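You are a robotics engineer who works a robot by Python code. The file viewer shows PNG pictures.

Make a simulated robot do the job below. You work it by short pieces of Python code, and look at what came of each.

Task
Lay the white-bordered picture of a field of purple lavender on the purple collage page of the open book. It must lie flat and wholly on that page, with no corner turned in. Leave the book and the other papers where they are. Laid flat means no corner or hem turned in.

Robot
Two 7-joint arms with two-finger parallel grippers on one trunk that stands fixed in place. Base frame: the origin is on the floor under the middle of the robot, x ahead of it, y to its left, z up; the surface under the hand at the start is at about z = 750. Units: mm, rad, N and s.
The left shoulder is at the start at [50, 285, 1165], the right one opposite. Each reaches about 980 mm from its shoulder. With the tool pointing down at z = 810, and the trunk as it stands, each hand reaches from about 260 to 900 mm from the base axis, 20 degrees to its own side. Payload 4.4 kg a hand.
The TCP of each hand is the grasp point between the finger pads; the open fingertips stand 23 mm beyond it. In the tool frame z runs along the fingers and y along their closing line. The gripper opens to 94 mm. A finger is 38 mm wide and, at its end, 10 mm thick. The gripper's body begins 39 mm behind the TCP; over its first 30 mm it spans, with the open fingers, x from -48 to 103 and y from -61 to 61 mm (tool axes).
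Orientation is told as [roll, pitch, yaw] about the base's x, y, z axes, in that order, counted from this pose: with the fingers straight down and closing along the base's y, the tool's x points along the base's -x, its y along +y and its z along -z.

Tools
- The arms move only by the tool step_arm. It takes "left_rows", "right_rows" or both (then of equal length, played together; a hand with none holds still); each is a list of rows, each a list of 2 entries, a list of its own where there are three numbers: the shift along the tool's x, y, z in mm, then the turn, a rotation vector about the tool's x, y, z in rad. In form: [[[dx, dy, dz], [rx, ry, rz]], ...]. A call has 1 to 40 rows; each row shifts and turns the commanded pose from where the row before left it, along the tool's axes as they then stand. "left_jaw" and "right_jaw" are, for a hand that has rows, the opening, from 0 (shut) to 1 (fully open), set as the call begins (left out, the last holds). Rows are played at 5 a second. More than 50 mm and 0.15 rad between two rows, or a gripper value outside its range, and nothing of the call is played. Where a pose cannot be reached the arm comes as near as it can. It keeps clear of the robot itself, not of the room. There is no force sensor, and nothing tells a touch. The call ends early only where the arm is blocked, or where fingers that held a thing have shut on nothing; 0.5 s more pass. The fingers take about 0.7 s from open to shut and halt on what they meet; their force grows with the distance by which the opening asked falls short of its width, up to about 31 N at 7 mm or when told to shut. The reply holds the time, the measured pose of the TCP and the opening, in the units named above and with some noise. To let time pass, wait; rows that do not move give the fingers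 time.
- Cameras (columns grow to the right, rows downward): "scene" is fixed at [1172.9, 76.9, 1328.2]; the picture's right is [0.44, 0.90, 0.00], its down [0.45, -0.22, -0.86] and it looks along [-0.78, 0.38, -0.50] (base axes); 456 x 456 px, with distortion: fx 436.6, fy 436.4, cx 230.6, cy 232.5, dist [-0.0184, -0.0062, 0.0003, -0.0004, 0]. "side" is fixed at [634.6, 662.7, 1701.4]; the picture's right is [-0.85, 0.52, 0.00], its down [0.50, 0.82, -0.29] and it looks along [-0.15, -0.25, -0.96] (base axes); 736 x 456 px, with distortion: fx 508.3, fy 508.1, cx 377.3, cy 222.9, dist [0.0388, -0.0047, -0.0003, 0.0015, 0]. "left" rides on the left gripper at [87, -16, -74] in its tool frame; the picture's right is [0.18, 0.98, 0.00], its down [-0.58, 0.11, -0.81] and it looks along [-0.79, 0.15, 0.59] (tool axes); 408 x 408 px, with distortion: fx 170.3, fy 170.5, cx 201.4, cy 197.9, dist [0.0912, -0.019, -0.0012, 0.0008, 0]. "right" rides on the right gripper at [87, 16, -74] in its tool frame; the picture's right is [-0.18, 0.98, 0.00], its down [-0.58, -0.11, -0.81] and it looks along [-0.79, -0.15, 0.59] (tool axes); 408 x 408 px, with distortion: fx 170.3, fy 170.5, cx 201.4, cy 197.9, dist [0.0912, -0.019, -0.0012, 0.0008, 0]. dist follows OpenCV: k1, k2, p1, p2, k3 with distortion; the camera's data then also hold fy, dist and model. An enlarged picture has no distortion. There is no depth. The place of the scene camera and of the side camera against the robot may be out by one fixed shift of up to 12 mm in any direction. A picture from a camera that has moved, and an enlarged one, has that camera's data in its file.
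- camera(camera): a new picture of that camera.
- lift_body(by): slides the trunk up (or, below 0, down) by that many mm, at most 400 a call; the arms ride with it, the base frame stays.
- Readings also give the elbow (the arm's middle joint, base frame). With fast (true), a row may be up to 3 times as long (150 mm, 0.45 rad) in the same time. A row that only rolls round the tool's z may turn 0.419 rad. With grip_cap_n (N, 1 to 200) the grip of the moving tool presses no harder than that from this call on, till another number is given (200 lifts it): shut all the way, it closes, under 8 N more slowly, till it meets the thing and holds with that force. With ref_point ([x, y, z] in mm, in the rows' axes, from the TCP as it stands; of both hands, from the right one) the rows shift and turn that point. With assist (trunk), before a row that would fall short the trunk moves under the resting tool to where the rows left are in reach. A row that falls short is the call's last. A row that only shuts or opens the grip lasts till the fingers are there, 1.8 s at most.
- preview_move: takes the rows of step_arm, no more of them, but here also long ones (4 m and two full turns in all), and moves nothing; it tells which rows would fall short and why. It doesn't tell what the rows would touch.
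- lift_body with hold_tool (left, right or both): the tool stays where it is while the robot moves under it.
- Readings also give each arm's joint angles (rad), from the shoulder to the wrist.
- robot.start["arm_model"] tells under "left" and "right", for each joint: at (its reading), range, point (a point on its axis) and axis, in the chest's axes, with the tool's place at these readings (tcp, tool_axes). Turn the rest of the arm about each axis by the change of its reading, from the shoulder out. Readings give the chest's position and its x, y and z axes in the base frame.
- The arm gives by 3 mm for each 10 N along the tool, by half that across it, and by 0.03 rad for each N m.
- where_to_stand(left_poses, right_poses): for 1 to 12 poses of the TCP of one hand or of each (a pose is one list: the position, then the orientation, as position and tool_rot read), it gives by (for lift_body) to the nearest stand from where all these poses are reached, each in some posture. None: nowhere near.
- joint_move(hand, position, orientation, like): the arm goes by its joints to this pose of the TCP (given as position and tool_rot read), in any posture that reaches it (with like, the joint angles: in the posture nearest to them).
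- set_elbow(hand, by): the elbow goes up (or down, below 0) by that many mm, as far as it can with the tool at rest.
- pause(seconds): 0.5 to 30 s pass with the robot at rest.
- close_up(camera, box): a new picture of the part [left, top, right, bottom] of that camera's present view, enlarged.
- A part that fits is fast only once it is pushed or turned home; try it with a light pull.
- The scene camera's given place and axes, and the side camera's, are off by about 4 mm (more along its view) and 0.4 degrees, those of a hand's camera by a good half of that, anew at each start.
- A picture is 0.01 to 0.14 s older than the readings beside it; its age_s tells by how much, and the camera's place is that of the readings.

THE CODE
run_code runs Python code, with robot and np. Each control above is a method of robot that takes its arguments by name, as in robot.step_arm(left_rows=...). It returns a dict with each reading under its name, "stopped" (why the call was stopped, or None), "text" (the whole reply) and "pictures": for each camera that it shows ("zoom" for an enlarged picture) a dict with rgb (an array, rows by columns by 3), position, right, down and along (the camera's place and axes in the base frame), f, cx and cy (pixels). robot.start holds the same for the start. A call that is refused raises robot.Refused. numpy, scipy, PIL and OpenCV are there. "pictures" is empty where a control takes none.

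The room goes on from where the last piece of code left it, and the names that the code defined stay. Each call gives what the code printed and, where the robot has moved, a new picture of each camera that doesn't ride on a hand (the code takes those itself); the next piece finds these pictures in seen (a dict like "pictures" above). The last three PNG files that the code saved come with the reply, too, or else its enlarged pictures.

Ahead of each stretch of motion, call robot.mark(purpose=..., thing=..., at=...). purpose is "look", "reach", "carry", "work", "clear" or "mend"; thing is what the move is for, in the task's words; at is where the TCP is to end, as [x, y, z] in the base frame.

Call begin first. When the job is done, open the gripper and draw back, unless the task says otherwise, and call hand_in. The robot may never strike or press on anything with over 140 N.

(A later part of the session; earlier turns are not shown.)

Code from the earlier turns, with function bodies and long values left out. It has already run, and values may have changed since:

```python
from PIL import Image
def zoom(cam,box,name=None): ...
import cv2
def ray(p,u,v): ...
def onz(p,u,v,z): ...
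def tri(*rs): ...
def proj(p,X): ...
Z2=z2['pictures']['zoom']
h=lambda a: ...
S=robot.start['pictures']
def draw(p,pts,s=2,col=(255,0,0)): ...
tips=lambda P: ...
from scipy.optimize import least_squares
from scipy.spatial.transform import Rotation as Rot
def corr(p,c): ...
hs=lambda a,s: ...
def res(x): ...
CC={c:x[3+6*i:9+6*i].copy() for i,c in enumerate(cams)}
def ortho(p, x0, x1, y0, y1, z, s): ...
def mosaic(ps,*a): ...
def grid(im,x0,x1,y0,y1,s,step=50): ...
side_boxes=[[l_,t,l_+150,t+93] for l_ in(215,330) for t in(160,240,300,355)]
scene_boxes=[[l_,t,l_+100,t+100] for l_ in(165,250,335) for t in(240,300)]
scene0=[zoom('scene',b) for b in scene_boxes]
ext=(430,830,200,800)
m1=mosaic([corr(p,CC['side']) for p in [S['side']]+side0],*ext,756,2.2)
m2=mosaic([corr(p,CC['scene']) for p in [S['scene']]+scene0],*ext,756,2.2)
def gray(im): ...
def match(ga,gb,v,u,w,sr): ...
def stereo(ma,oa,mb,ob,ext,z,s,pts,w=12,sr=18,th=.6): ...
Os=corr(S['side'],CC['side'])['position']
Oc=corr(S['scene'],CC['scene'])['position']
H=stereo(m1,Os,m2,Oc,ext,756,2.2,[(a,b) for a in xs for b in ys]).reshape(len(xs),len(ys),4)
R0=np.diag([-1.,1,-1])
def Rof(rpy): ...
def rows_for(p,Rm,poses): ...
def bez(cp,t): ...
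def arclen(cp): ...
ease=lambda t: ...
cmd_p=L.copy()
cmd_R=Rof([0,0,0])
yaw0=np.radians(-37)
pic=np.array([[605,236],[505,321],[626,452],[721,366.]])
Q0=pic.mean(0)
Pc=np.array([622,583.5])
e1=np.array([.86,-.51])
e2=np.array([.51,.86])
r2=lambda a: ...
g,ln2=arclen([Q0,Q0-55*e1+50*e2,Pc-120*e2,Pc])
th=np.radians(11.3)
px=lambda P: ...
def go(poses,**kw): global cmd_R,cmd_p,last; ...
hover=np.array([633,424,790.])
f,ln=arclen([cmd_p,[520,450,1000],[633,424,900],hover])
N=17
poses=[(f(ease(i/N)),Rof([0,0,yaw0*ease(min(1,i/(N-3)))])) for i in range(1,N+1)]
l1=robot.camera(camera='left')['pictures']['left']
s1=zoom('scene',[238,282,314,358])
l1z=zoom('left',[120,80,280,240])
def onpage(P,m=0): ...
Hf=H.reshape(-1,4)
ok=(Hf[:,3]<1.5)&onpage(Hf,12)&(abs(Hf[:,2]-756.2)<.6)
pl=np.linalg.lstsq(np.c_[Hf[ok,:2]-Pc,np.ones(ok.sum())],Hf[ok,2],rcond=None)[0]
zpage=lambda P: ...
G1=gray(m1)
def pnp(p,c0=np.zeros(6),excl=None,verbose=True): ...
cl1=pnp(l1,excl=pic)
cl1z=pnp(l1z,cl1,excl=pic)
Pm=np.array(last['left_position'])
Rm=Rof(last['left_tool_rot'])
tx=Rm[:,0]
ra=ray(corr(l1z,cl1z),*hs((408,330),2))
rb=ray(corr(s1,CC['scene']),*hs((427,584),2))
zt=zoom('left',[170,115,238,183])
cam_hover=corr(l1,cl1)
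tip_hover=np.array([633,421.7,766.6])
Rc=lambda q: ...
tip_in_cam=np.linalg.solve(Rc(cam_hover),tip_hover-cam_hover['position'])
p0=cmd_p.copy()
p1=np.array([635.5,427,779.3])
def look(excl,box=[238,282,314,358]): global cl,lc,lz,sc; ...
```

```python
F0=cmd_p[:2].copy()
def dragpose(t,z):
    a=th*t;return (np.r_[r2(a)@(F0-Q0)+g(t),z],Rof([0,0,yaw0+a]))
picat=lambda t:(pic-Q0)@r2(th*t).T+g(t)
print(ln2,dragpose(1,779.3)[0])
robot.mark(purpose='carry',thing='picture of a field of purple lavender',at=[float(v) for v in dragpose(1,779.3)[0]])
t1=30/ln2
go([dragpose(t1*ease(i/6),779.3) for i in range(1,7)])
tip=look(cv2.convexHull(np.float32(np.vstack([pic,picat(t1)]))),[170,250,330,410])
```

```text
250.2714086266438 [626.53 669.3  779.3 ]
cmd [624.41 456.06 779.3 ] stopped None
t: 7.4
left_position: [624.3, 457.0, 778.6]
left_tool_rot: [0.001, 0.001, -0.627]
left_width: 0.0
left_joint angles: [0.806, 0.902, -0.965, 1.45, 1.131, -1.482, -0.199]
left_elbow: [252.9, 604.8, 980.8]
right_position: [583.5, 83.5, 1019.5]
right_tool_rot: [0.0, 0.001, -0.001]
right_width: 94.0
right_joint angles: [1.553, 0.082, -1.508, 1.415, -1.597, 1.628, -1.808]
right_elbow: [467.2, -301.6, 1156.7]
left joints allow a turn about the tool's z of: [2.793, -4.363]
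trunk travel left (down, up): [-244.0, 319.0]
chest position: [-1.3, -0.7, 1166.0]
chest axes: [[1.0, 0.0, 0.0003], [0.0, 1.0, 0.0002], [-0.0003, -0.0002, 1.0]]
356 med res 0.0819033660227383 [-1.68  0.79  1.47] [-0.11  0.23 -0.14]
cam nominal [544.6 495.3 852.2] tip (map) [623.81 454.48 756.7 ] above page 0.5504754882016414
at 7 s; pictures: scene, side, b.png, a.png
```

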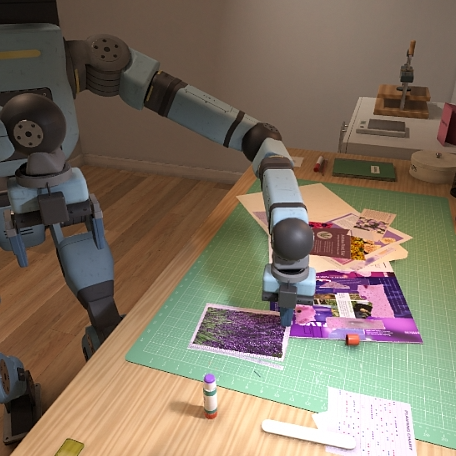

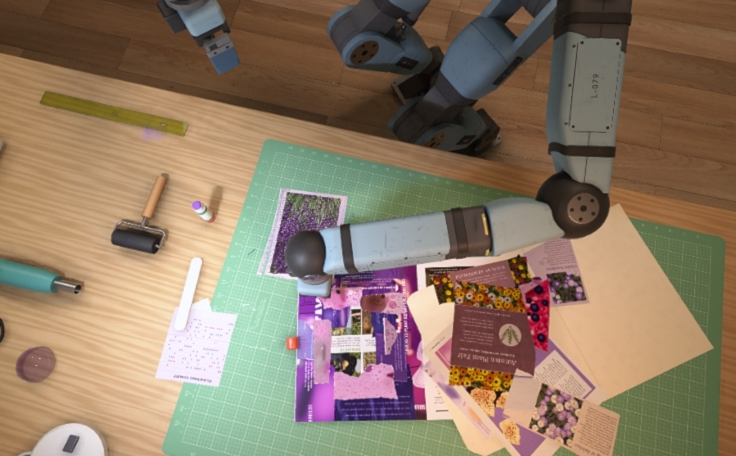

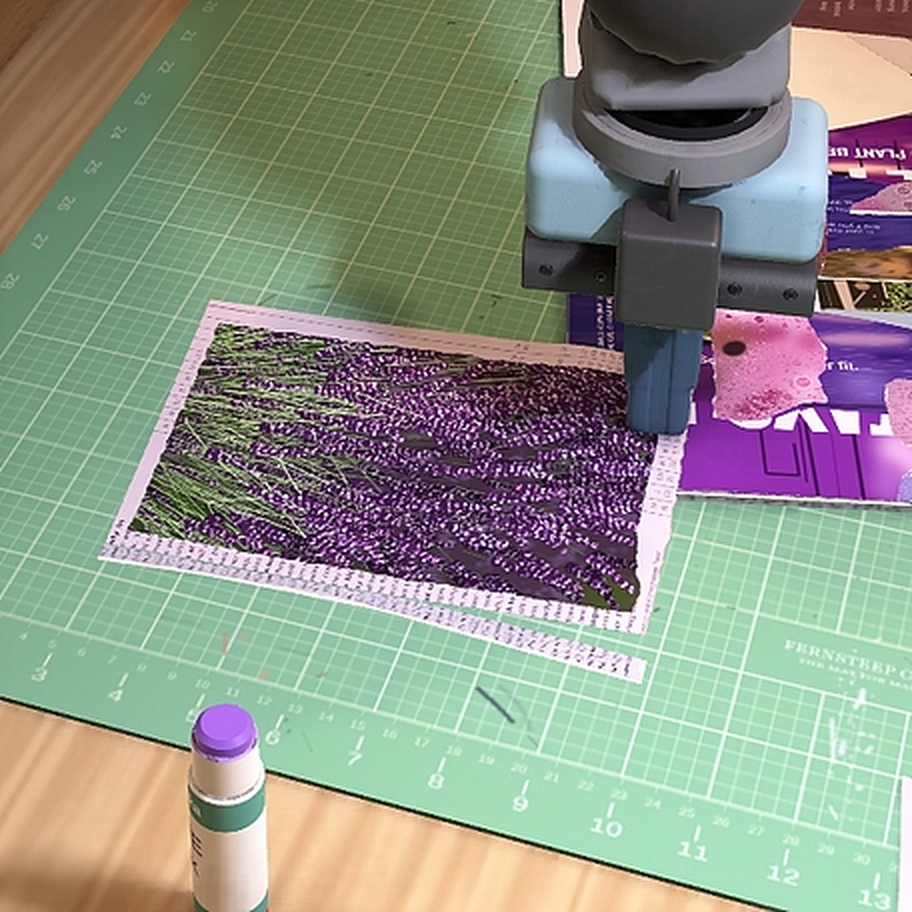

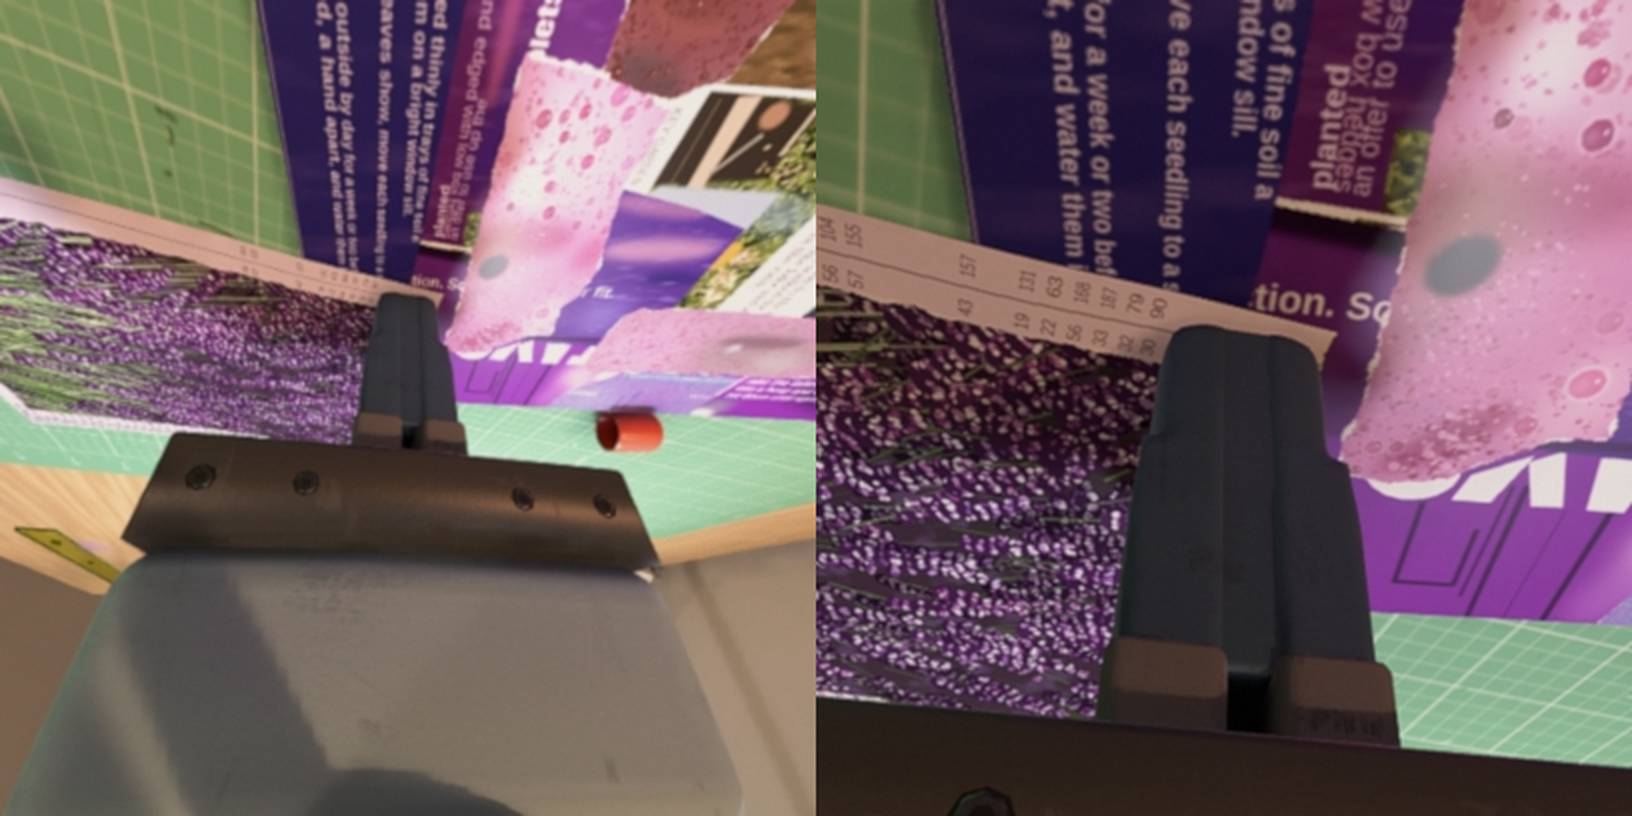

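```python
sift=cv2.SIFT_create(8000,contrastThreshold=.02)
def W(pts): pts=np.array(pts);return np.stack([ext[1]-pts[:,1]/2.2,ext[3]-pts[:,0]/2.2],1)
ref=mosaic([corr(p,CC['scene']) for p in [S['scene']]+scene0+[Z2]],*ext,752.6,2.2)
outline=np.array([[608,231],[504,320],[626,452],[721,366],[727,363],[734,355.]])
mk=np.zeros(ref.shape[:2],np.uint8);cv2.fillPoly(mk,[px(outline)],255)
kr,dr_=sift.detectAndCompute(cv2.cvtColor(ref,cv2.COLOR_RGB2GRAY),mk)
def zsurf(P):
    d=P[:,:2]-Pc;o=np.hypot(np.maximum(abs(d@e1)-110,0),np.maximum(abs(d@e2)-141,0));return 752.6+4.2*(1-ease(np.clip(o/50,0,1)))
def lift(P,z,O):
    Q=P.copy()
    for _ in range(3): Q=O[:2]+(P-O[:2])*((zsurf(Q)-O[2])/(z-O[2]))[:,None]
    return Q
def picpose(p):
    im,m=ortho(p,*ext,752.6,2.2);k,d=sift.detectAndCompute(cv2.cvtColor(im,cv2.COLOR_RGB2GRAY),None)
    ms=[a for a,b in cv2.BFMatcher().knnMatch(dr_,d,k=2) if a.distance<.75*b.distance]
    A=lift(W([kr[a.queryIdx].pt for a in ms]),752.6,Oc);B=lift(W([k[a.trainIdx].pt for a in ms]),752.6,p['position'])
    M,inl=cv2.estimateAffinePartial2D(A,B,ransacReprojThreshold=1.5)
    ang=np.arctan2(M[1,0],M[0,0]);Q=M[:,:2]@Q0+M[:,2];print('inl',inl.sum(),len(ms),'centre',Q,'ang',np.degrees(ang),'scale',np.hypot(M[0,0],M[1,0]))
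    return Q,ang,im
Q1,a1,im=picpose(corr(sc,CC['scene']));print('planned',g(t1),np.degrees(th*t1))
print('tip in picture start coords',r2(-a1)@(tip[:2]-Q1)+Q0,'was',[635.7,424.9])
cv2.polylines(im,[px((outline-Q0)@r2(a1).T+Q1)],True,(255,255,0),1);cv2.polylines(im,[px(outline)],True,(255,0,0),1)
Image.fromarray(im).save('c.png')
sb=zoom('scene',[310,250,430,370]);print(CC['scene'][:3],np.degrees(CC['scene'][3:]))
imb,_=ortho(corr(sb,CC['scene']),*ext,756,2.2);ga,gb=gray(m2),gray(imb)
for P in([690,540],[650,660],[740,610],[680,490]):
    u,v=px(np.array([P]))[0];print(P,match(ga,gb,v,u,25,10))
z_=zoom('scene',[180,315,256,391]);Image.fromarray(z_['rgb']).resize((912,912),Image.LANCZOS).save('a.png')
z_=zoom('scene',[240,300,316,376]);Image.fromarray(z_['rgb']).resize((912,912),Image.LANCZOS).save('b.png')
```

```text
inl 1105 1225 centre [608.07 367.01] ang 2.726729856813119 scale 0.9976509264214393
planned [605.13 372.33] 1.3545294760606157
tip in picture start coords [634.13 430.37] was [635.7, 424.9]
[-1.38 -7.29  0.98] [0.04 0.67 0.26]
[690, 540] (np.float64(0.12693990767002106), np.float64(-0.11841139197349548), np.float32(0.9730149))
[650, 660] (np.float64(0.09738876670598984), np.float64(-0.04289625585079193), np.float32(0.9651098))
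[740, 610] (np.float64(0.13899575173854828), np.float64(-0.09203679859638214), np.float32(0.9840273))
[680, 490] (np.float64(0.14479492604732513), np.float64(-0.029638787731528282), np.float32(0.9269677))
at 7 s; pictures: c.png, a.png, b.png
```

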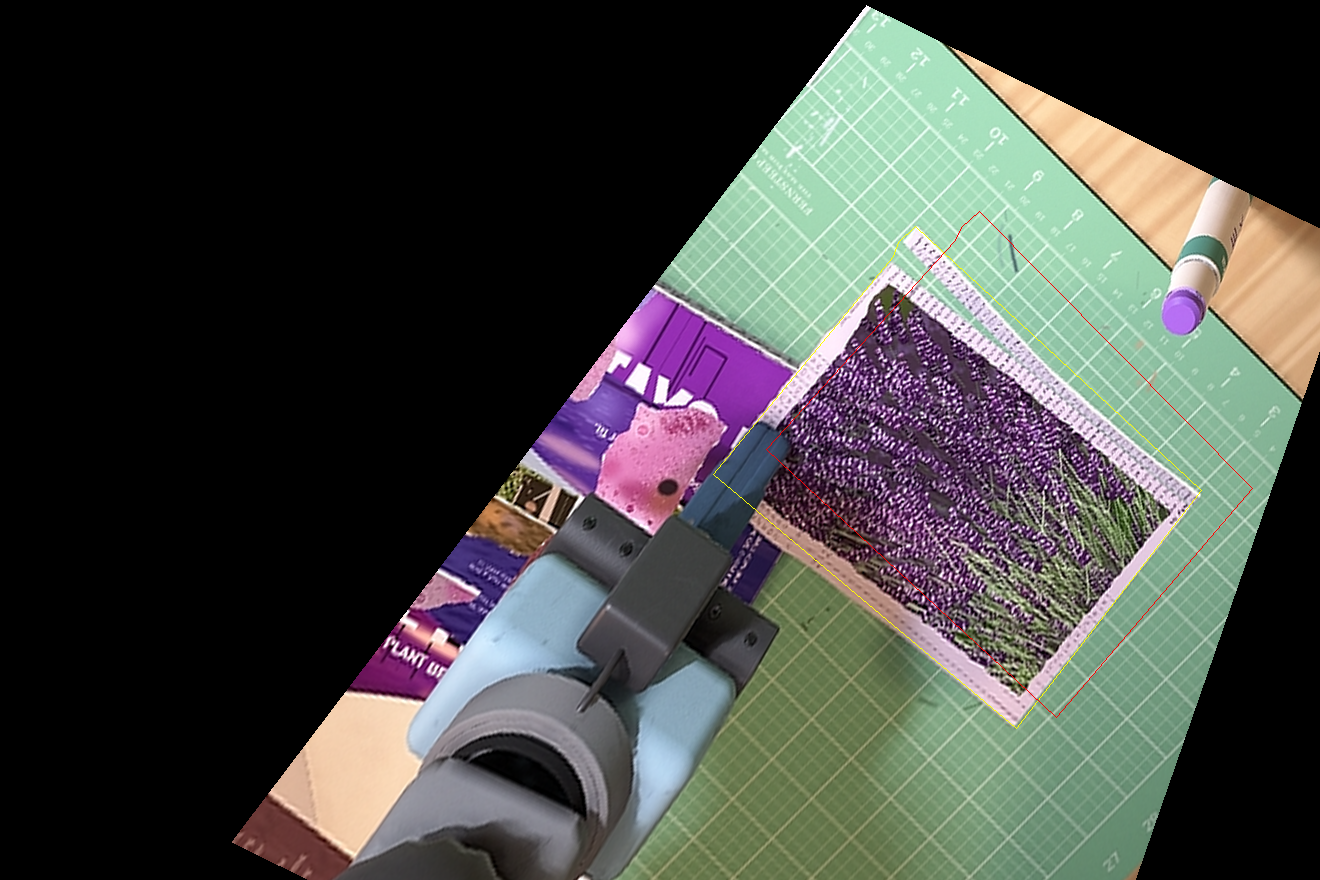

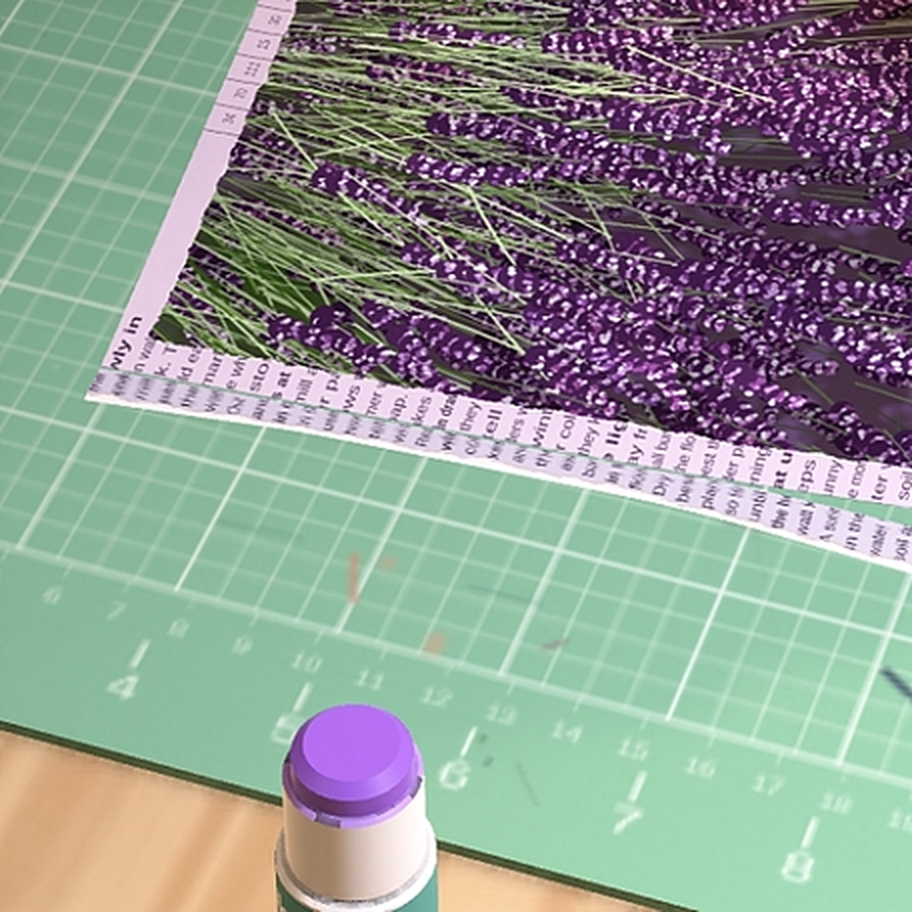

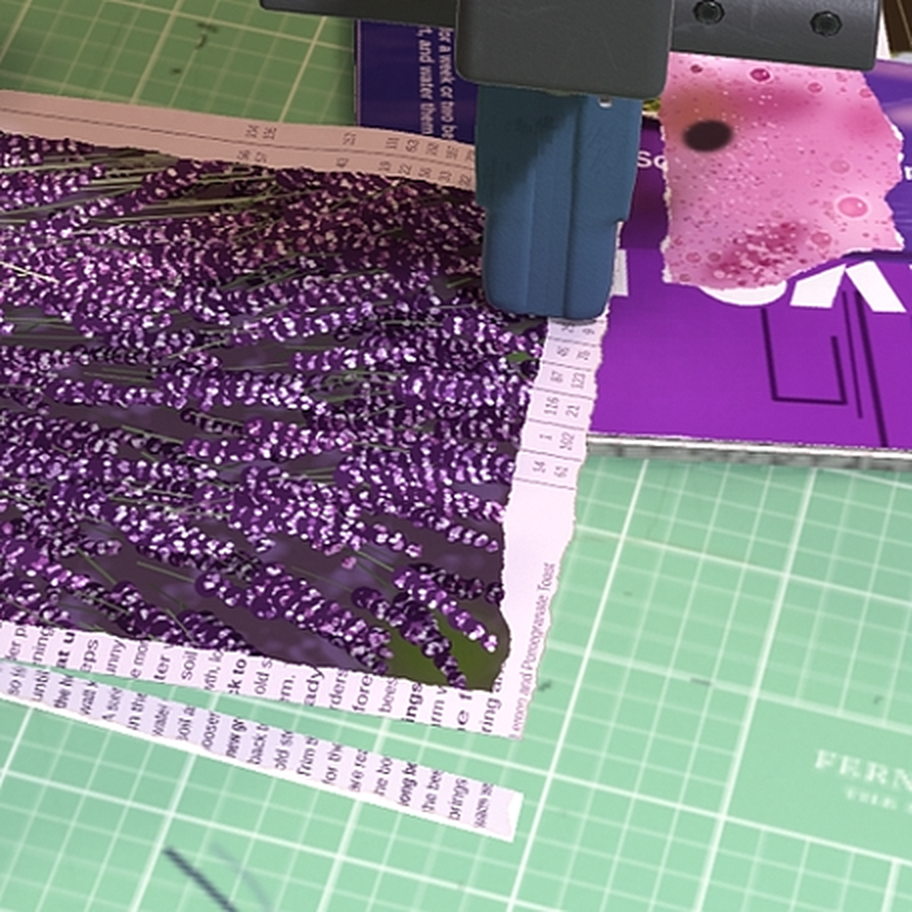

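```python
pg=lambda a,b:Pc+a*e1+b*e2
topg=lambda P:np.stack([(np.array(P)[...,:2]-Pc)@e1,(np.array(P)[...,:2]-Pc)@e2],-1)
Fs=cmd_p[:2].copy();ys_=yaw0+th*t1;Qs,as_=Q1.copy(),a1
g2,ln3=arclen([Qs,pg(50,-150),pg(-5,-135),pg(-5,0)])
def dragpose(t,z):
    a=(th-as_)*t;return (np.r_[r2(a)@(Fs-Qs)+g2(t),z],Rof([0,0,ys_+a]))
picat=lambda t:(outline-Q0)@r2(as_+(th-as_)*t).T+g2(t)
print(ln3,'cap clearance',min(-cv2.pointPolygonTest(np.float32(picat(t)),(730.,531.),True) for t in np.linspace(0,1,50))-14)
t2=45/ln3
robot.mark(purpose='carry',thing='picture of a field of purple lavender',at=[float(v) for v in dragpose(1,778.6)[0]])
go([dragpose(t2*ease(i/9),778.6) for i in range(1,10)])
tip=look(cv2.convexHull(np.float32(np.vstack([picat(0),picat(t2)]))),[185,240,345,400])
Q2,a2,im=picpose(corr(sc,CC['scene']));print('planned',g2(t2),np.degrees(as_+(th-as_)*t2))
print('tip in picture start coords',r2(-a2)@(tip[:2]-Q2)+Q0,'was',[634.1,430.4])
```

```text
231.57133138311602 cap clearance 15.983694401841973
cmd [606.1  498.65 778.6 ] stopped None
t: 9.5
left_position: [606.4, 498.5, 778.7]
left_tool_rot: [0.003, -0.004, -0.597]
left_width: 0.0
left_joint angles: [0.764, 0.981, -0.937, 1.464, 1.164, -1.452, -0.23]
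left_elbow: [231.4, 624.2, 992.1]
right_position: [583.5, 83.5, 1019.4]
right_tool_rot: [0.0, 0.001, -0.001]
right_width: 94.0
right_joint angles: [1.553, 0.082, -1.508, 1.415, -1.597, 1.628, -1.808]
right_elbow: [471.1, -301.3, 1158.5]
left joints allow a turn about the tool's z of: [2.793, -4.538]
trunk travel left (down, up): [-244.0, 319.0]
chest position: [-1.2, -0.6, 1165.9]
chest axes: [[1.0, 0.0, 0.0002], [0.0, 1.0, 0.0002], [-0.0002, -0.0002, 1.0]]
425 med res 0.08957481342226002 [-1.94  2.28  0.58] [-0.05  0.27  0.09]
cam nominal [525.6 533.9 853.1] tip (map) [605.93 496.84 756.94] above page 0.6976073712380639
inl 976 1012 centre [597.51 401.14] ang 6.154844933575765 scale 1.0001184364042408
planned [592.35 409.17] 4.392726913267139
tip in picture start coords [632.88 437.99] was [634.1, 430.4]
at 10 s; pictures: scene, side, b.png, a.png
```

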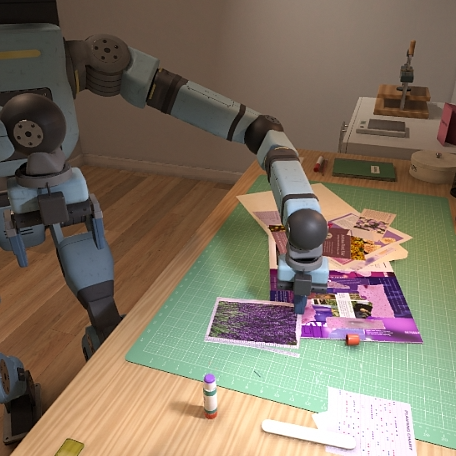

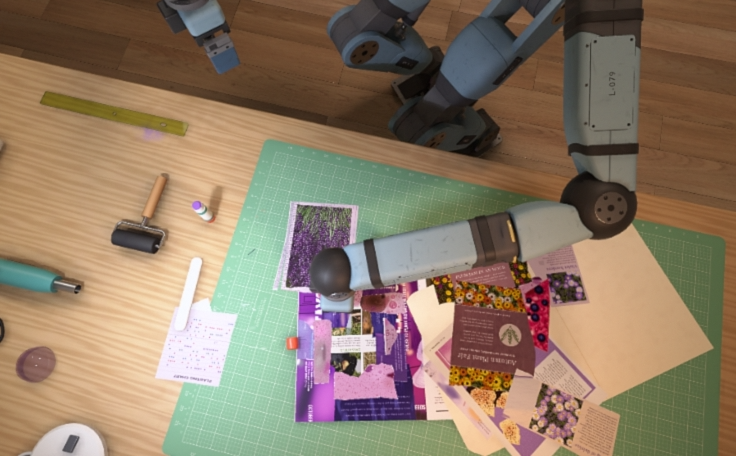

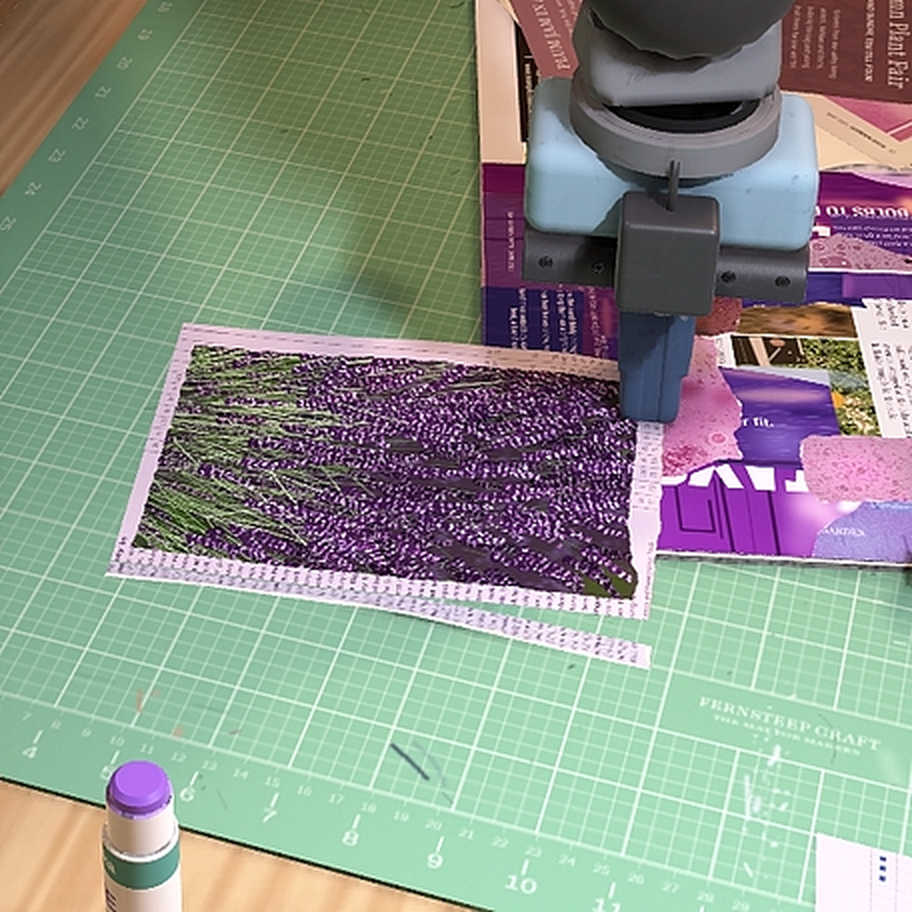

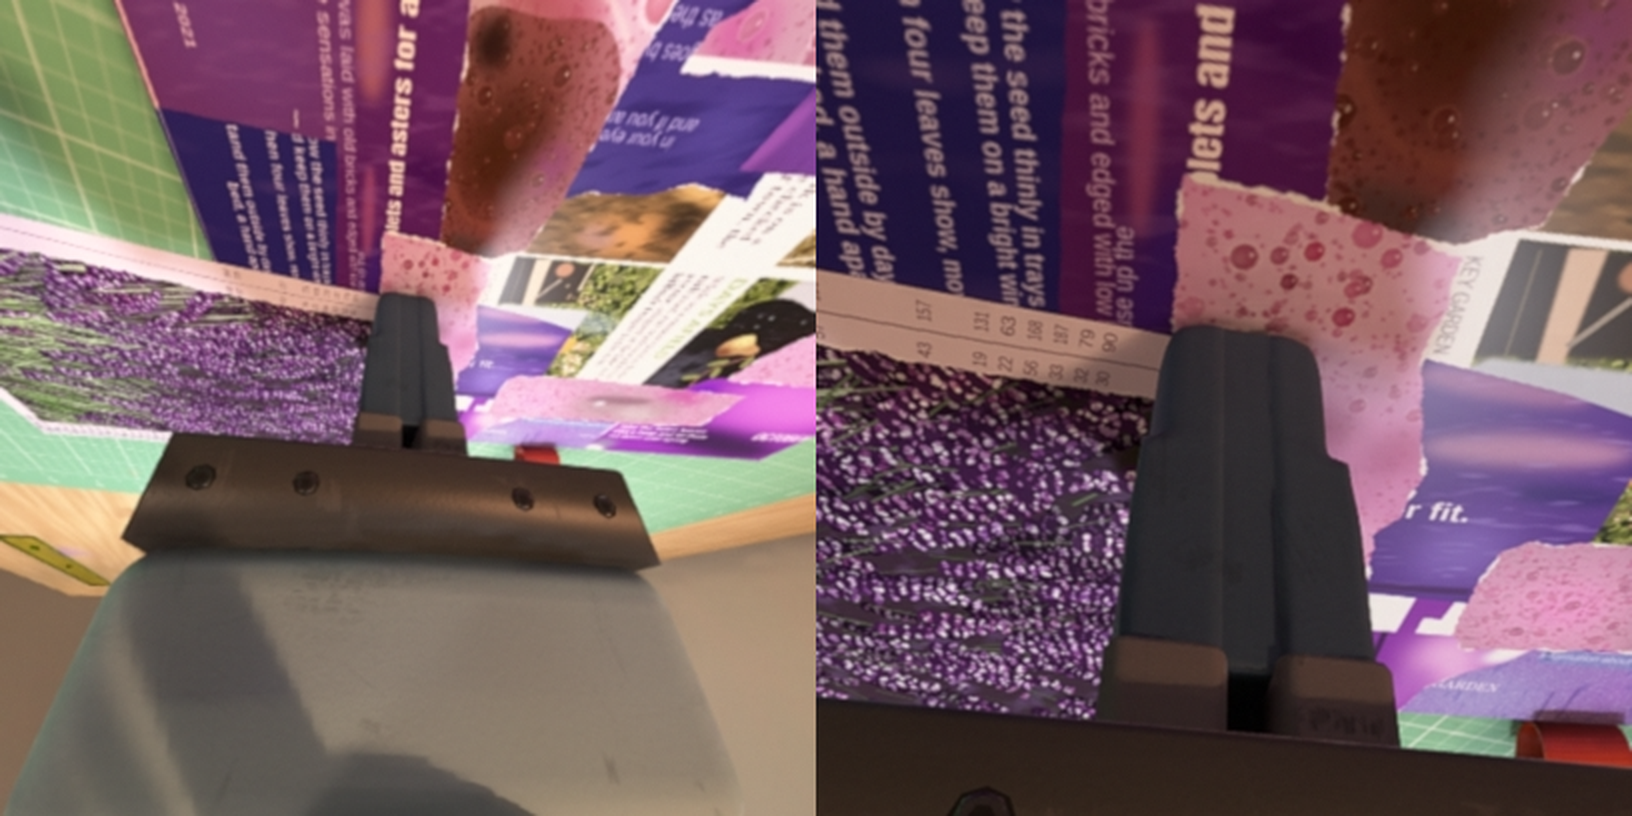

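```python
Qs,as_=Q2.copy(),a2;ys_=Rot.from_matrix(cmd_R@R0).as_euler('xyz')[2]
Fs=pg(64,-131)+[0.2,1.8];zp=778.8
g3,ln4=arclen([Qs,pg(32,-140),pg(-5,-125),pg(-5,0)])
def dragpose(t,z=zp):
    a=(th-as_)*min(1,t*1.3);return (np.r_[r2(a)@(Fs-Qs)+Qs+(g3(t)-Qs)/.83,z],Rof([0,0,ys_+a]))
picat=lambda t:(outline-Q0)@r2(as_+(th-as_)*min(1,t*1.3)).T+g3(t)
clr=min(-cv2.pointPolygonTest(np.float32(picat(t)),(730.,531.),True) for t in np.linspace(0,1,50))-14
print(ln4,'cap clearance',clr,'Fs',Fs,'final outline',topg(picat(1)))
assert clr>12
robot.mark(purpose='reach',thing='picture of a field of purple lavender',at=[float(Fs[0]),float(Fs[1]),zp])
p0=cmd_p.copy()
hop=[(np.r_[p0[:2]+(Fs-p0[:2])*a,z],cmd_R) for a,z in((0,785),(.15,791),(.5,793),(.85,791),(1,786),(1,781.5),(1,zp))]
go(hop)
robot.mark(purpose='carry',thing='picture of a field of purple lavender',at=[float(v) for v in dragpose(1)[0]])
t3=80/ln4
go([dragpose(t3*ease(i/14)) for i in range(1,15)])
tip=look(cv2.convexHull(np.float32(np.vstack([picat(t3-.05),picat(t3+.08)]))),[215,225,375,385])
Q3,a3,im=picpose(corr(sc,CC['scene']));print('planned',g3(t3),np.degrees(as_+(th-as_)*t3*1.3))
print('tip in picture start coords',r2(-a3)@(tip[:2]-Q3)+Q0,'was',r2(-a2)@(pg(64,-131)-Q2)+Q0)
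print(topg((outline-Q0)@r2(a3).T+Q3))
```

```text
197.24617515053944 cap clearance 19.405039517352584 Fs [610.43 440.  ] final outline [[ 65.74 -88.  ]
 [-71.08 -91.37]
 [-68.64  88.33]
 [ 59.48  87.92]
 [ 65.95  89.7 ]
 [ 76.5   88.43]]
cmd [610.43 440.   778.8 ] stopped None
t: 12.3
left_position: [611.8, 440.7, 780.5]
left_tool_rot: [0.001, -0.002, -0.592]
left_width: 0.0
left_joint angles: [0.777, 0.908, -0.951, 1.51, 1.119, -1.492, -0.119]
left_elbow: [249.8, 605.4, 979.9]
right_position: [583.2, 82.7, 1020.6]
right_tool_rot: [0.0, 0.001, -0.001]
right_width: 94.0
right_joint angles: [1.553, 0.082, -1.508, 1.415, -1.597, 1.628, -1.808]
right_elbow: [471.4, -298.3, 1159.1]
left joints allow a turn about the tool's z of: [2.967, -4.363]
trunk travel left (down, up): [-244.0, 319.0]
chest position: [-1.3, -1.3, 1167.0]
chest axes: [[1.0, 0.0, 0.0007], [0.0, 1.0, 0.0005], [-0.0007, -0.0005, 1.0]]
cmd [583.3  532.48 778.8 ] stopped None
t: 15.6
left_position: [584.4, 530.8, 780.2]
left_tool_rot: [-0.003, -0.002, -0.549]
left_width: 0.0
left_joint angles: [0.707, 1.049, -0.897, 1.489, 1.196, -1.429, -0.223]
left_elbow: [205.4, 640.0, 1002.3]
right_position: [583.3, 82.2, 1020.6]
right_tool_rot: [0.002, 0.001, -0.001]
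right_width: 94.0
right_joint angles: [1.553, 0.082, -1.508, 1.415, -1.597, 1.628, -1.808]
right_elbow: [471.4, -298.3, 1159.1]
left joints allow a turn about the tool's z of: [2.793, -3.316]
trunk travel left (down, up): [-244.0, 319.0]
chest position: [-1.4, -1.7, 1167.0]
chest axes: [[1.0, 0.0, 0.0008], [0.0, 1.0, 0.001], [-0.0008, -0.001, 1.0]]
Traceback (most recent call last):
  File "code15", line 18, in <module>
    tip=look(cv2.convexHull(np.float32(np.vstack([picat(t3-.05),picat(t3+.08)]))),[215,225,375,385])
  File "code11", line 10, in look
    lc=robot.camera(camera='left')['pictures']['left'];cl=pnp(lc,cl1,excl=excl);q=corr(lc,cl)
                                                          ~~~^^^^^^^^^^^^^^^^^^
  File "code10", line 21, in pnp
    Xs=np.array(Xs);us=np.array(us);dd=np.linalg.norm(Xs-q['position'],axis=1)[:,None]
                                                      ~~^~~~~~~~~~~~~~
ValueError: operands could not be broadcast together with shapes (0,) (3,)
at 16 s; pictures: scene, side
```

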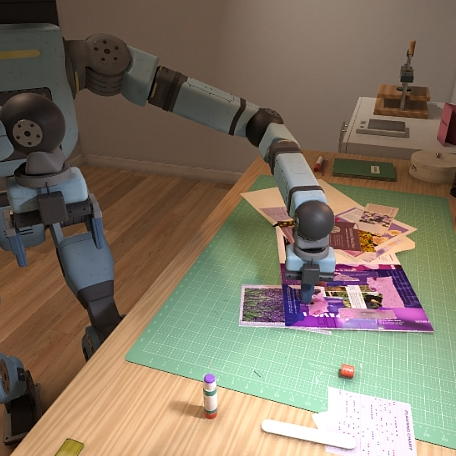

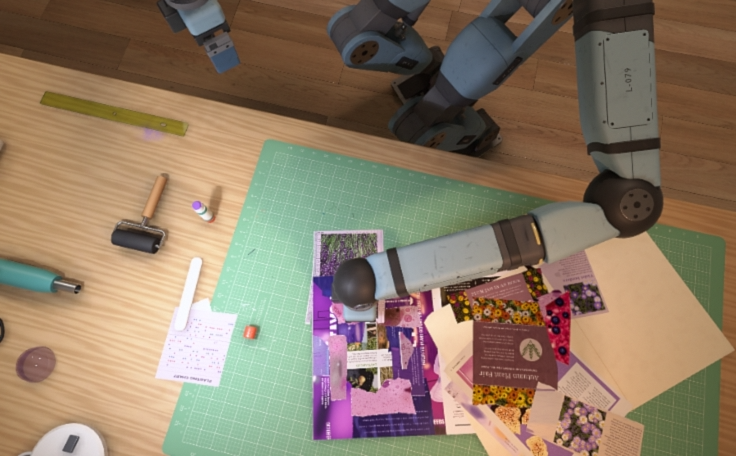

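```python
def show(p,name,s=2): Image.fromarray(p['rgb']).resize((int(p['rgb'].shape[1]*s),int(p['rgb'].shape[0]*s)),Image.LANCZOS).save(name)
sc=zoom('scene',[225,245,375,395]);show(sc,'a.png')
sc2=zoom('scene',[262,275,338,351]);show(sc2,'b.png',2.5)
lc=robot.camera(camera='left')['pictures']['left'];lz=zoom('left',[60,60,260,260])
Image.fromarray(np.hstack([lc['rgb'],lz['rgb']])).resize((1632,816),Image.LANCZOS).save('c.png')
```

```text
at 16 s; pictures: a.png, b.png, c.png
```

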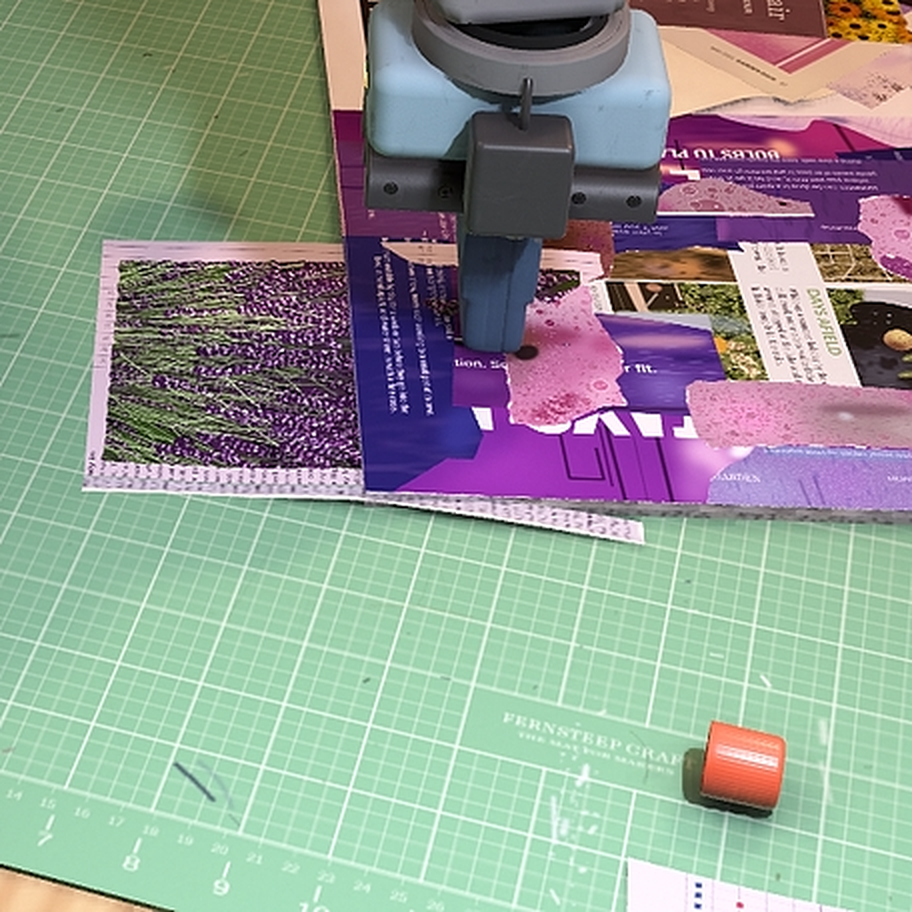

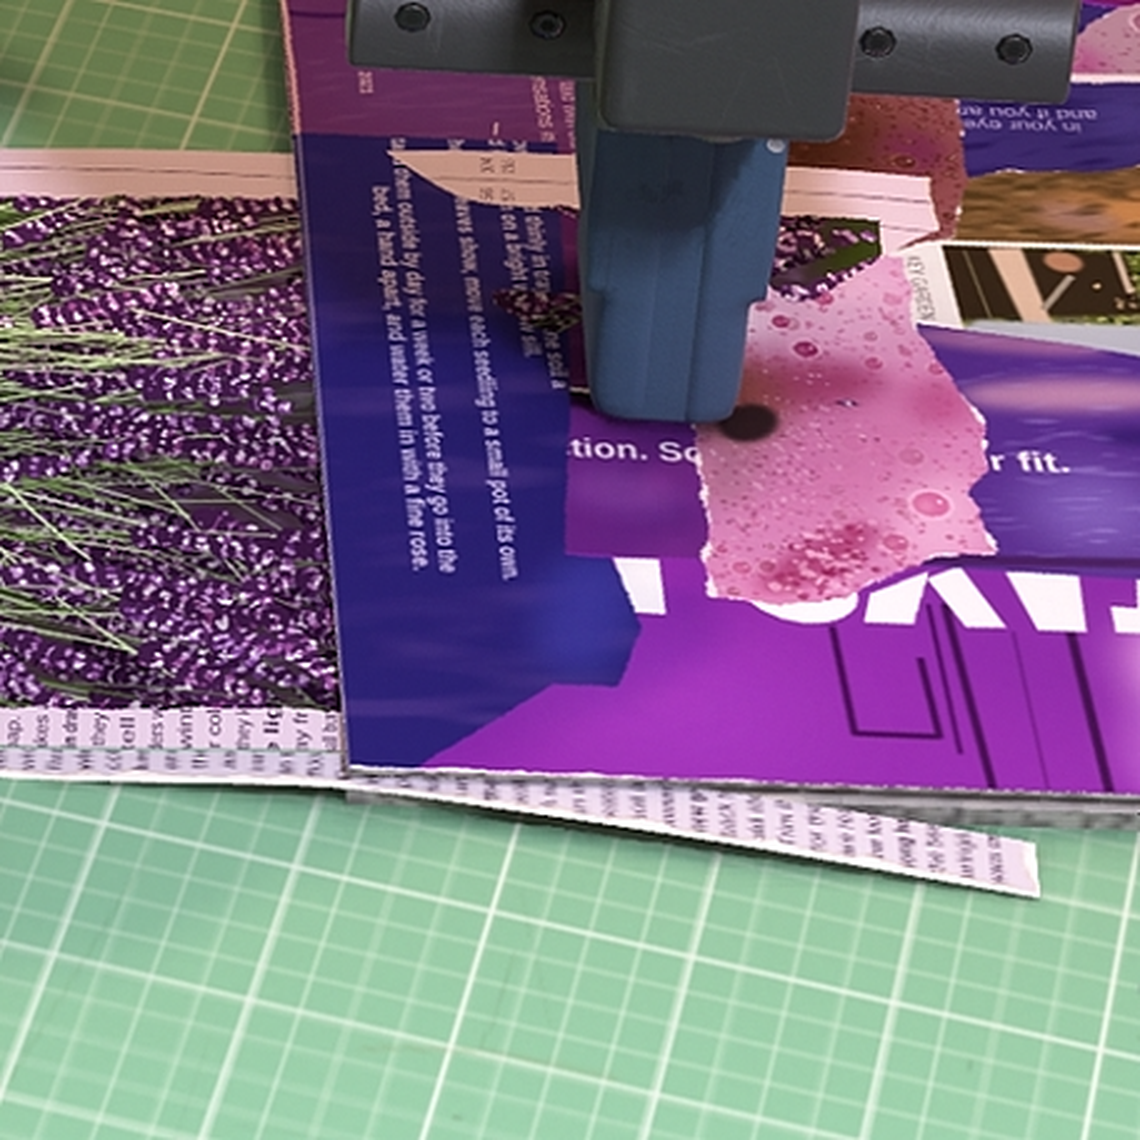

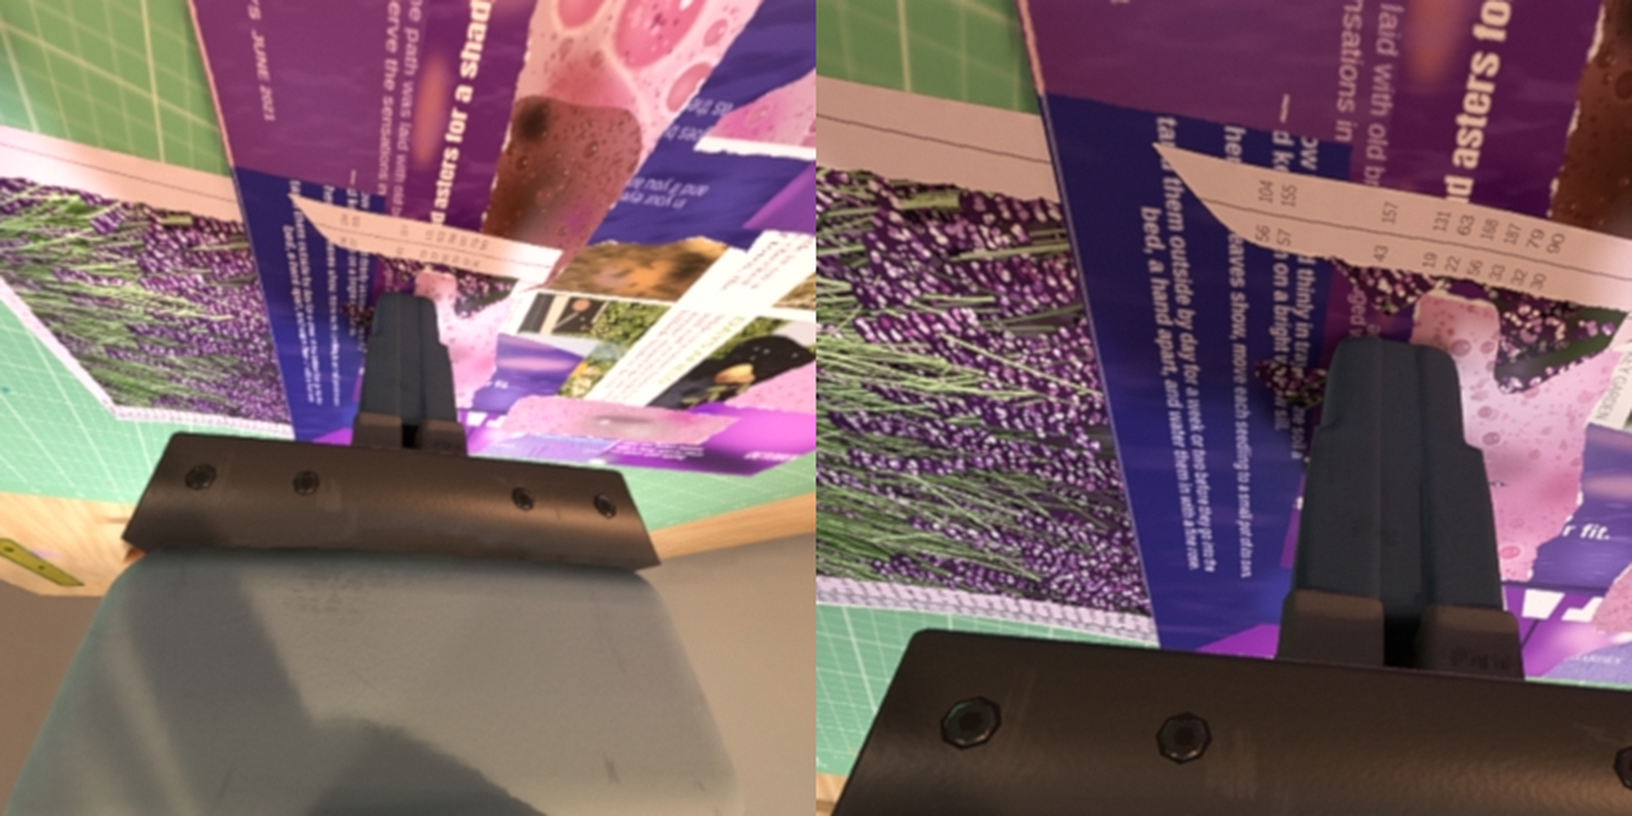

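```python
mkb=np.zeros(m2.shape[:2],np.uint8);cv2.fillPoly(mkb,[px(np.array([pg(105,-100),pg(105,138),pg(-88,138),pg(-88,-138),pg(50,-138),pg(50,-100)]))],255)
kb,db=sift.detectAndCompute(cv2.cvtColor(m1,cv2.COLOR_RGB2GRAY),mkb)
def bookpose(im):
    k,d=sift.detectAndCompute(cv2.cvtColor(im,cv2.COLOR_RGB2GRAY),None)
    ms=[a for a,b in cv2.BFMatcher().knnMatch(db,d,k=2) if a.distance<.75*b.distance]
    A=W([kb[a.queryIdx].pt for a in ms]);B=W([k[a.trainIdx].pt for a in ms])
    M,inl=cv2.estimateAffinePartial2D(A,B,ransacReprojThreshold=1.0)
    ang=np.arctan2(M[1,0],M[0,0]);Q=M[:,:2]@Pc+M[:,2];print('book inl',inl.sum(),'page centre shift',Q-Pc,topg(Q),'ang',np.degrees(ang))
    return Q,ang
def survey(z=756):
    a=[corr(zoom('side',b),CC['side']) for b in [[200,140,560,456]]+side_boxes];b=[corr(zoom('scene',b),CC['scene']) for b in [[150,150,456,456]]+scene_boxes]
    return mosaic(a,*ext,z,2.2),mosaic(b,*ext,z,2.2)
def hmap(n1,n2,xs,ys,**kw):
    H=stereo(n1,Os,n2,Oc,ext,756,2.2,[(a,b) for a in xs for b in ys],**kw).reshape(len(xs),len(ys),4)
    print('    ',' '.join('%4d'%y for y in ys))
    for X,row in zip(xs,H):print(X,'',' '.join('%4.1f'%(p[2]-zpage(p)+3.75) if p[3]<1.0 else '   .' for p in row))
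n1,n2=survey()
Bq,Ba=bookpose(n1)
Q3,a3,im=picpose(corr(sc,CC['scene']));print('planned',g3(t3))
print('heights above mat');hmap(n1,n2,np.arange(780,460,-15),np.arange(750,330,-15))
o=grid(n1,*ext,2.2);cv2.polylines(o,[px((outline-Q0)@r2(a3).T+Q3)],True,(0,255,255),1);cv2.polylines(o,[px(np.array([pg(110,-141),pg(110,141),pg(-110,141),pg(-110,-141)]))],True,(255,0,0),1);Image.fromarray(o).save('a.png')
Image.fromarray(grid(n2,*ext,2.2)).save('b.png')
show(zoom('scene',[330,280,440,390]),'c.png')
```

```text
book inl 1255 page centre shift [-11.14  37.55] [-28.73  26.61] ang 1.407705001222324
inl 261 352 centre [581.03 476.49] ang 11.191662089333136 scale 0.9947755754201398
planned [576.53 477.43]
heights above mat
      750  735  720  705  690  675  660  645  630  615  600  585  570  555  540  525  510  495  480  465  450  435  420  405  390  375  360  345
780     .    .    .    . -1.6  0.2  0.3  0.2  0.1  0.3  0.2  0.1  0.2  0.1  0.1  0.1  0.4    .    .    .  0.2  0.2  0.2  0.1  0.2  0.3  0.3    .
765     .    .    .  5.1  5.7    .    .  0.2  0.1  0.2  0.0  0.2  0.0  0.2  0.1  0.2  0.2  5.3    .  0.2  0.2  0.2  0.1  0.2  0.1  0.2  0.2  0.2
750     .    .  0.4  5.1  5.1  5.3    .    .    .  0.1  0.2  0.0  0.2  0.1  0.1  0.2  0.2  0.2  0.1  0.2  0.1  0.2  0.2  0.1  0.2  0.2  0.2  0.2
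735     .    .  0.2    .  5.0  4.8  5.1  5.2    .  3.2  0.0  0.1  0.0  0.1  0.1  0.1  0.1  0.1  0.2  0.1  0.1  0.1  0.1  0.1  0.2  0.1  0.2  0.2
720     .  0.1  4.8    .    .    .  5.0  5.1  5.1  5.2  5.4    .  0.0  0.1  0.1  0.1  0.1  0.1  0.2  0.1  0.1  0.1 -5.0  0.2  0.2  0.1  0.1  0.1
705     .  4.8  4.6  4.7  4.8    .  4.9  5.0  5.0  5.0  5.1  5.1    .    .  0.1  0.1  0.1  0.2  0.1  0.1  0.1  0.0  0.1  0.2  0.1  0.2  0.1  0.1
690     .  4.8  4.7  4.8  4.8  4.8  4.8  4.8  4.9  5.0  5.1  5.1  5.1  5.2  5.4 -0.5  1.3 -4.6  0.2  0.0  0.1  0.1  0.2  0.1 -5.1  0.1  0.1  0.1
675   4.8  4.6  4.7  4.8  4.7  4.7  4.8  4.8  4.8  4.8  5.0  4.9  5.0  5.1  3.5  5.0    .  2.3  2.7  0.1  0.1  0.2  0.1  0.2  0.1  0.1  0.1  0.1
660   4.4  4.6  4.7  4.6  4.6  4.7  4.6  4.7  4.8  4.8  4.8  4.8  4.9  4.9  5.1  2.7  5.1    .  3.1  3.1  0.1  0.1  0.1  0.1  0.1  0.1  0.1  0.1
645   4.3  4.3  4.6  4.5  4.5  4.6  4.6  4.7  4.7  4.7  4.7  4.7  4.8  4.8  4.9  4.9  5.1    .  5.1  5.2    .  0.1  0.1  0.1  0.1  0.1  0.1  0.1
630   4.2  4.2  4.3  4.4  4.5  4.5  4.5  4.6  4.6  4.6  4.7  4.7  4.7  4.8  4.8  4.9    .    .  5.0  5.2  3.1    .    .  0.1  0.1  0.1  0.1  0.0
615   4.1  4.1  4.2  4.3  4.4  4.4  4.4  4.4  4.6  4.6  4.6  4.6  4.7  4.9    .    .    .    .    .  5.5  2.9  2.2  1.2  0.3  0.0  0.0  0.0  0.0
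600   4.1  4.2  4.2  4.2  4.2  4.3  4.3  4.4  4.5  4.5  4.5  4.6  4.5    .    .    .    .    .    .    .  2.6  1.7  1.1  0.6  0.3  0.2  0.1  0.0
585   4.0  4.1  4.0  4.1  4.1  4.2  4.2  4.1  4.3  4.3  4.4  4.4    .    .    .    .    .    .    .    .  2.1  1.5  1.0  0.6  0.3  0.4  0.0 -0.0
570   3.9  4.0  4.0  4.1  4.1  4.0  4.1  4.1  4.2  4.3  4.3  5.4  5.2    .    .    .    .    .    .    .  1.8  1.3  0.9  0.5  0.4 -0.0  0.0  0.1
555   3.8  3.9  4.0  4.0  4.0  4.0  4.1  4.1    .    .    .  4.2    .    .    .    .    .    .    .    .  1.6  1.1  0.7  0.4  0.4  0.1  0.0 -0.0
540   4.7  4.5  3.9  4.0  4.0  3.9  3.9  4.1    .    .    .    .    .    .    .    .    .    .    .    .  1.3  0.9  0.5  0.4 -0.0 -0.0 -0.0  0.1
525   4.7  4.5  5.5  3.8  3.9  3.7  3.9    .    .    .    .    .    .    .    .    .    .    .    .  1.8  1.2  0.7  0.4  0.3  0.0 -0.1 -0.0  0.0
510     .  5.7  5.3  5.0    .    .    .    .    .    .    .    .    .    .    .    .    .    .    .  1.5  1.0  0.5  0.3  0.0 -0.2  0.0  0.2  0.1
495   4.5    .  5.3  4.9    .    .    .    .    .    .    .    .    .    .    .    .    .    .    .  1.3  0.9  0.4  0.1  0.2    .    .  0.0  0.0
480   5.1  5.1  5.1    .    .    .    .    .    .    .    .    .    .    .    .    .    .    .    .  0.0  0.3  0.4  0.2  0.1  0.1  0.0    .  0.1
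465   5.8  5.3    .    .    .    .    .    .    .    .    .    .    .    .    .    .    .    . -0.0  0.1  0.1  0.2  0.0  0.1 -0.0  0.0 -0.0  0.0
at 16 s; pictures: a.png, b.png, c.png
```

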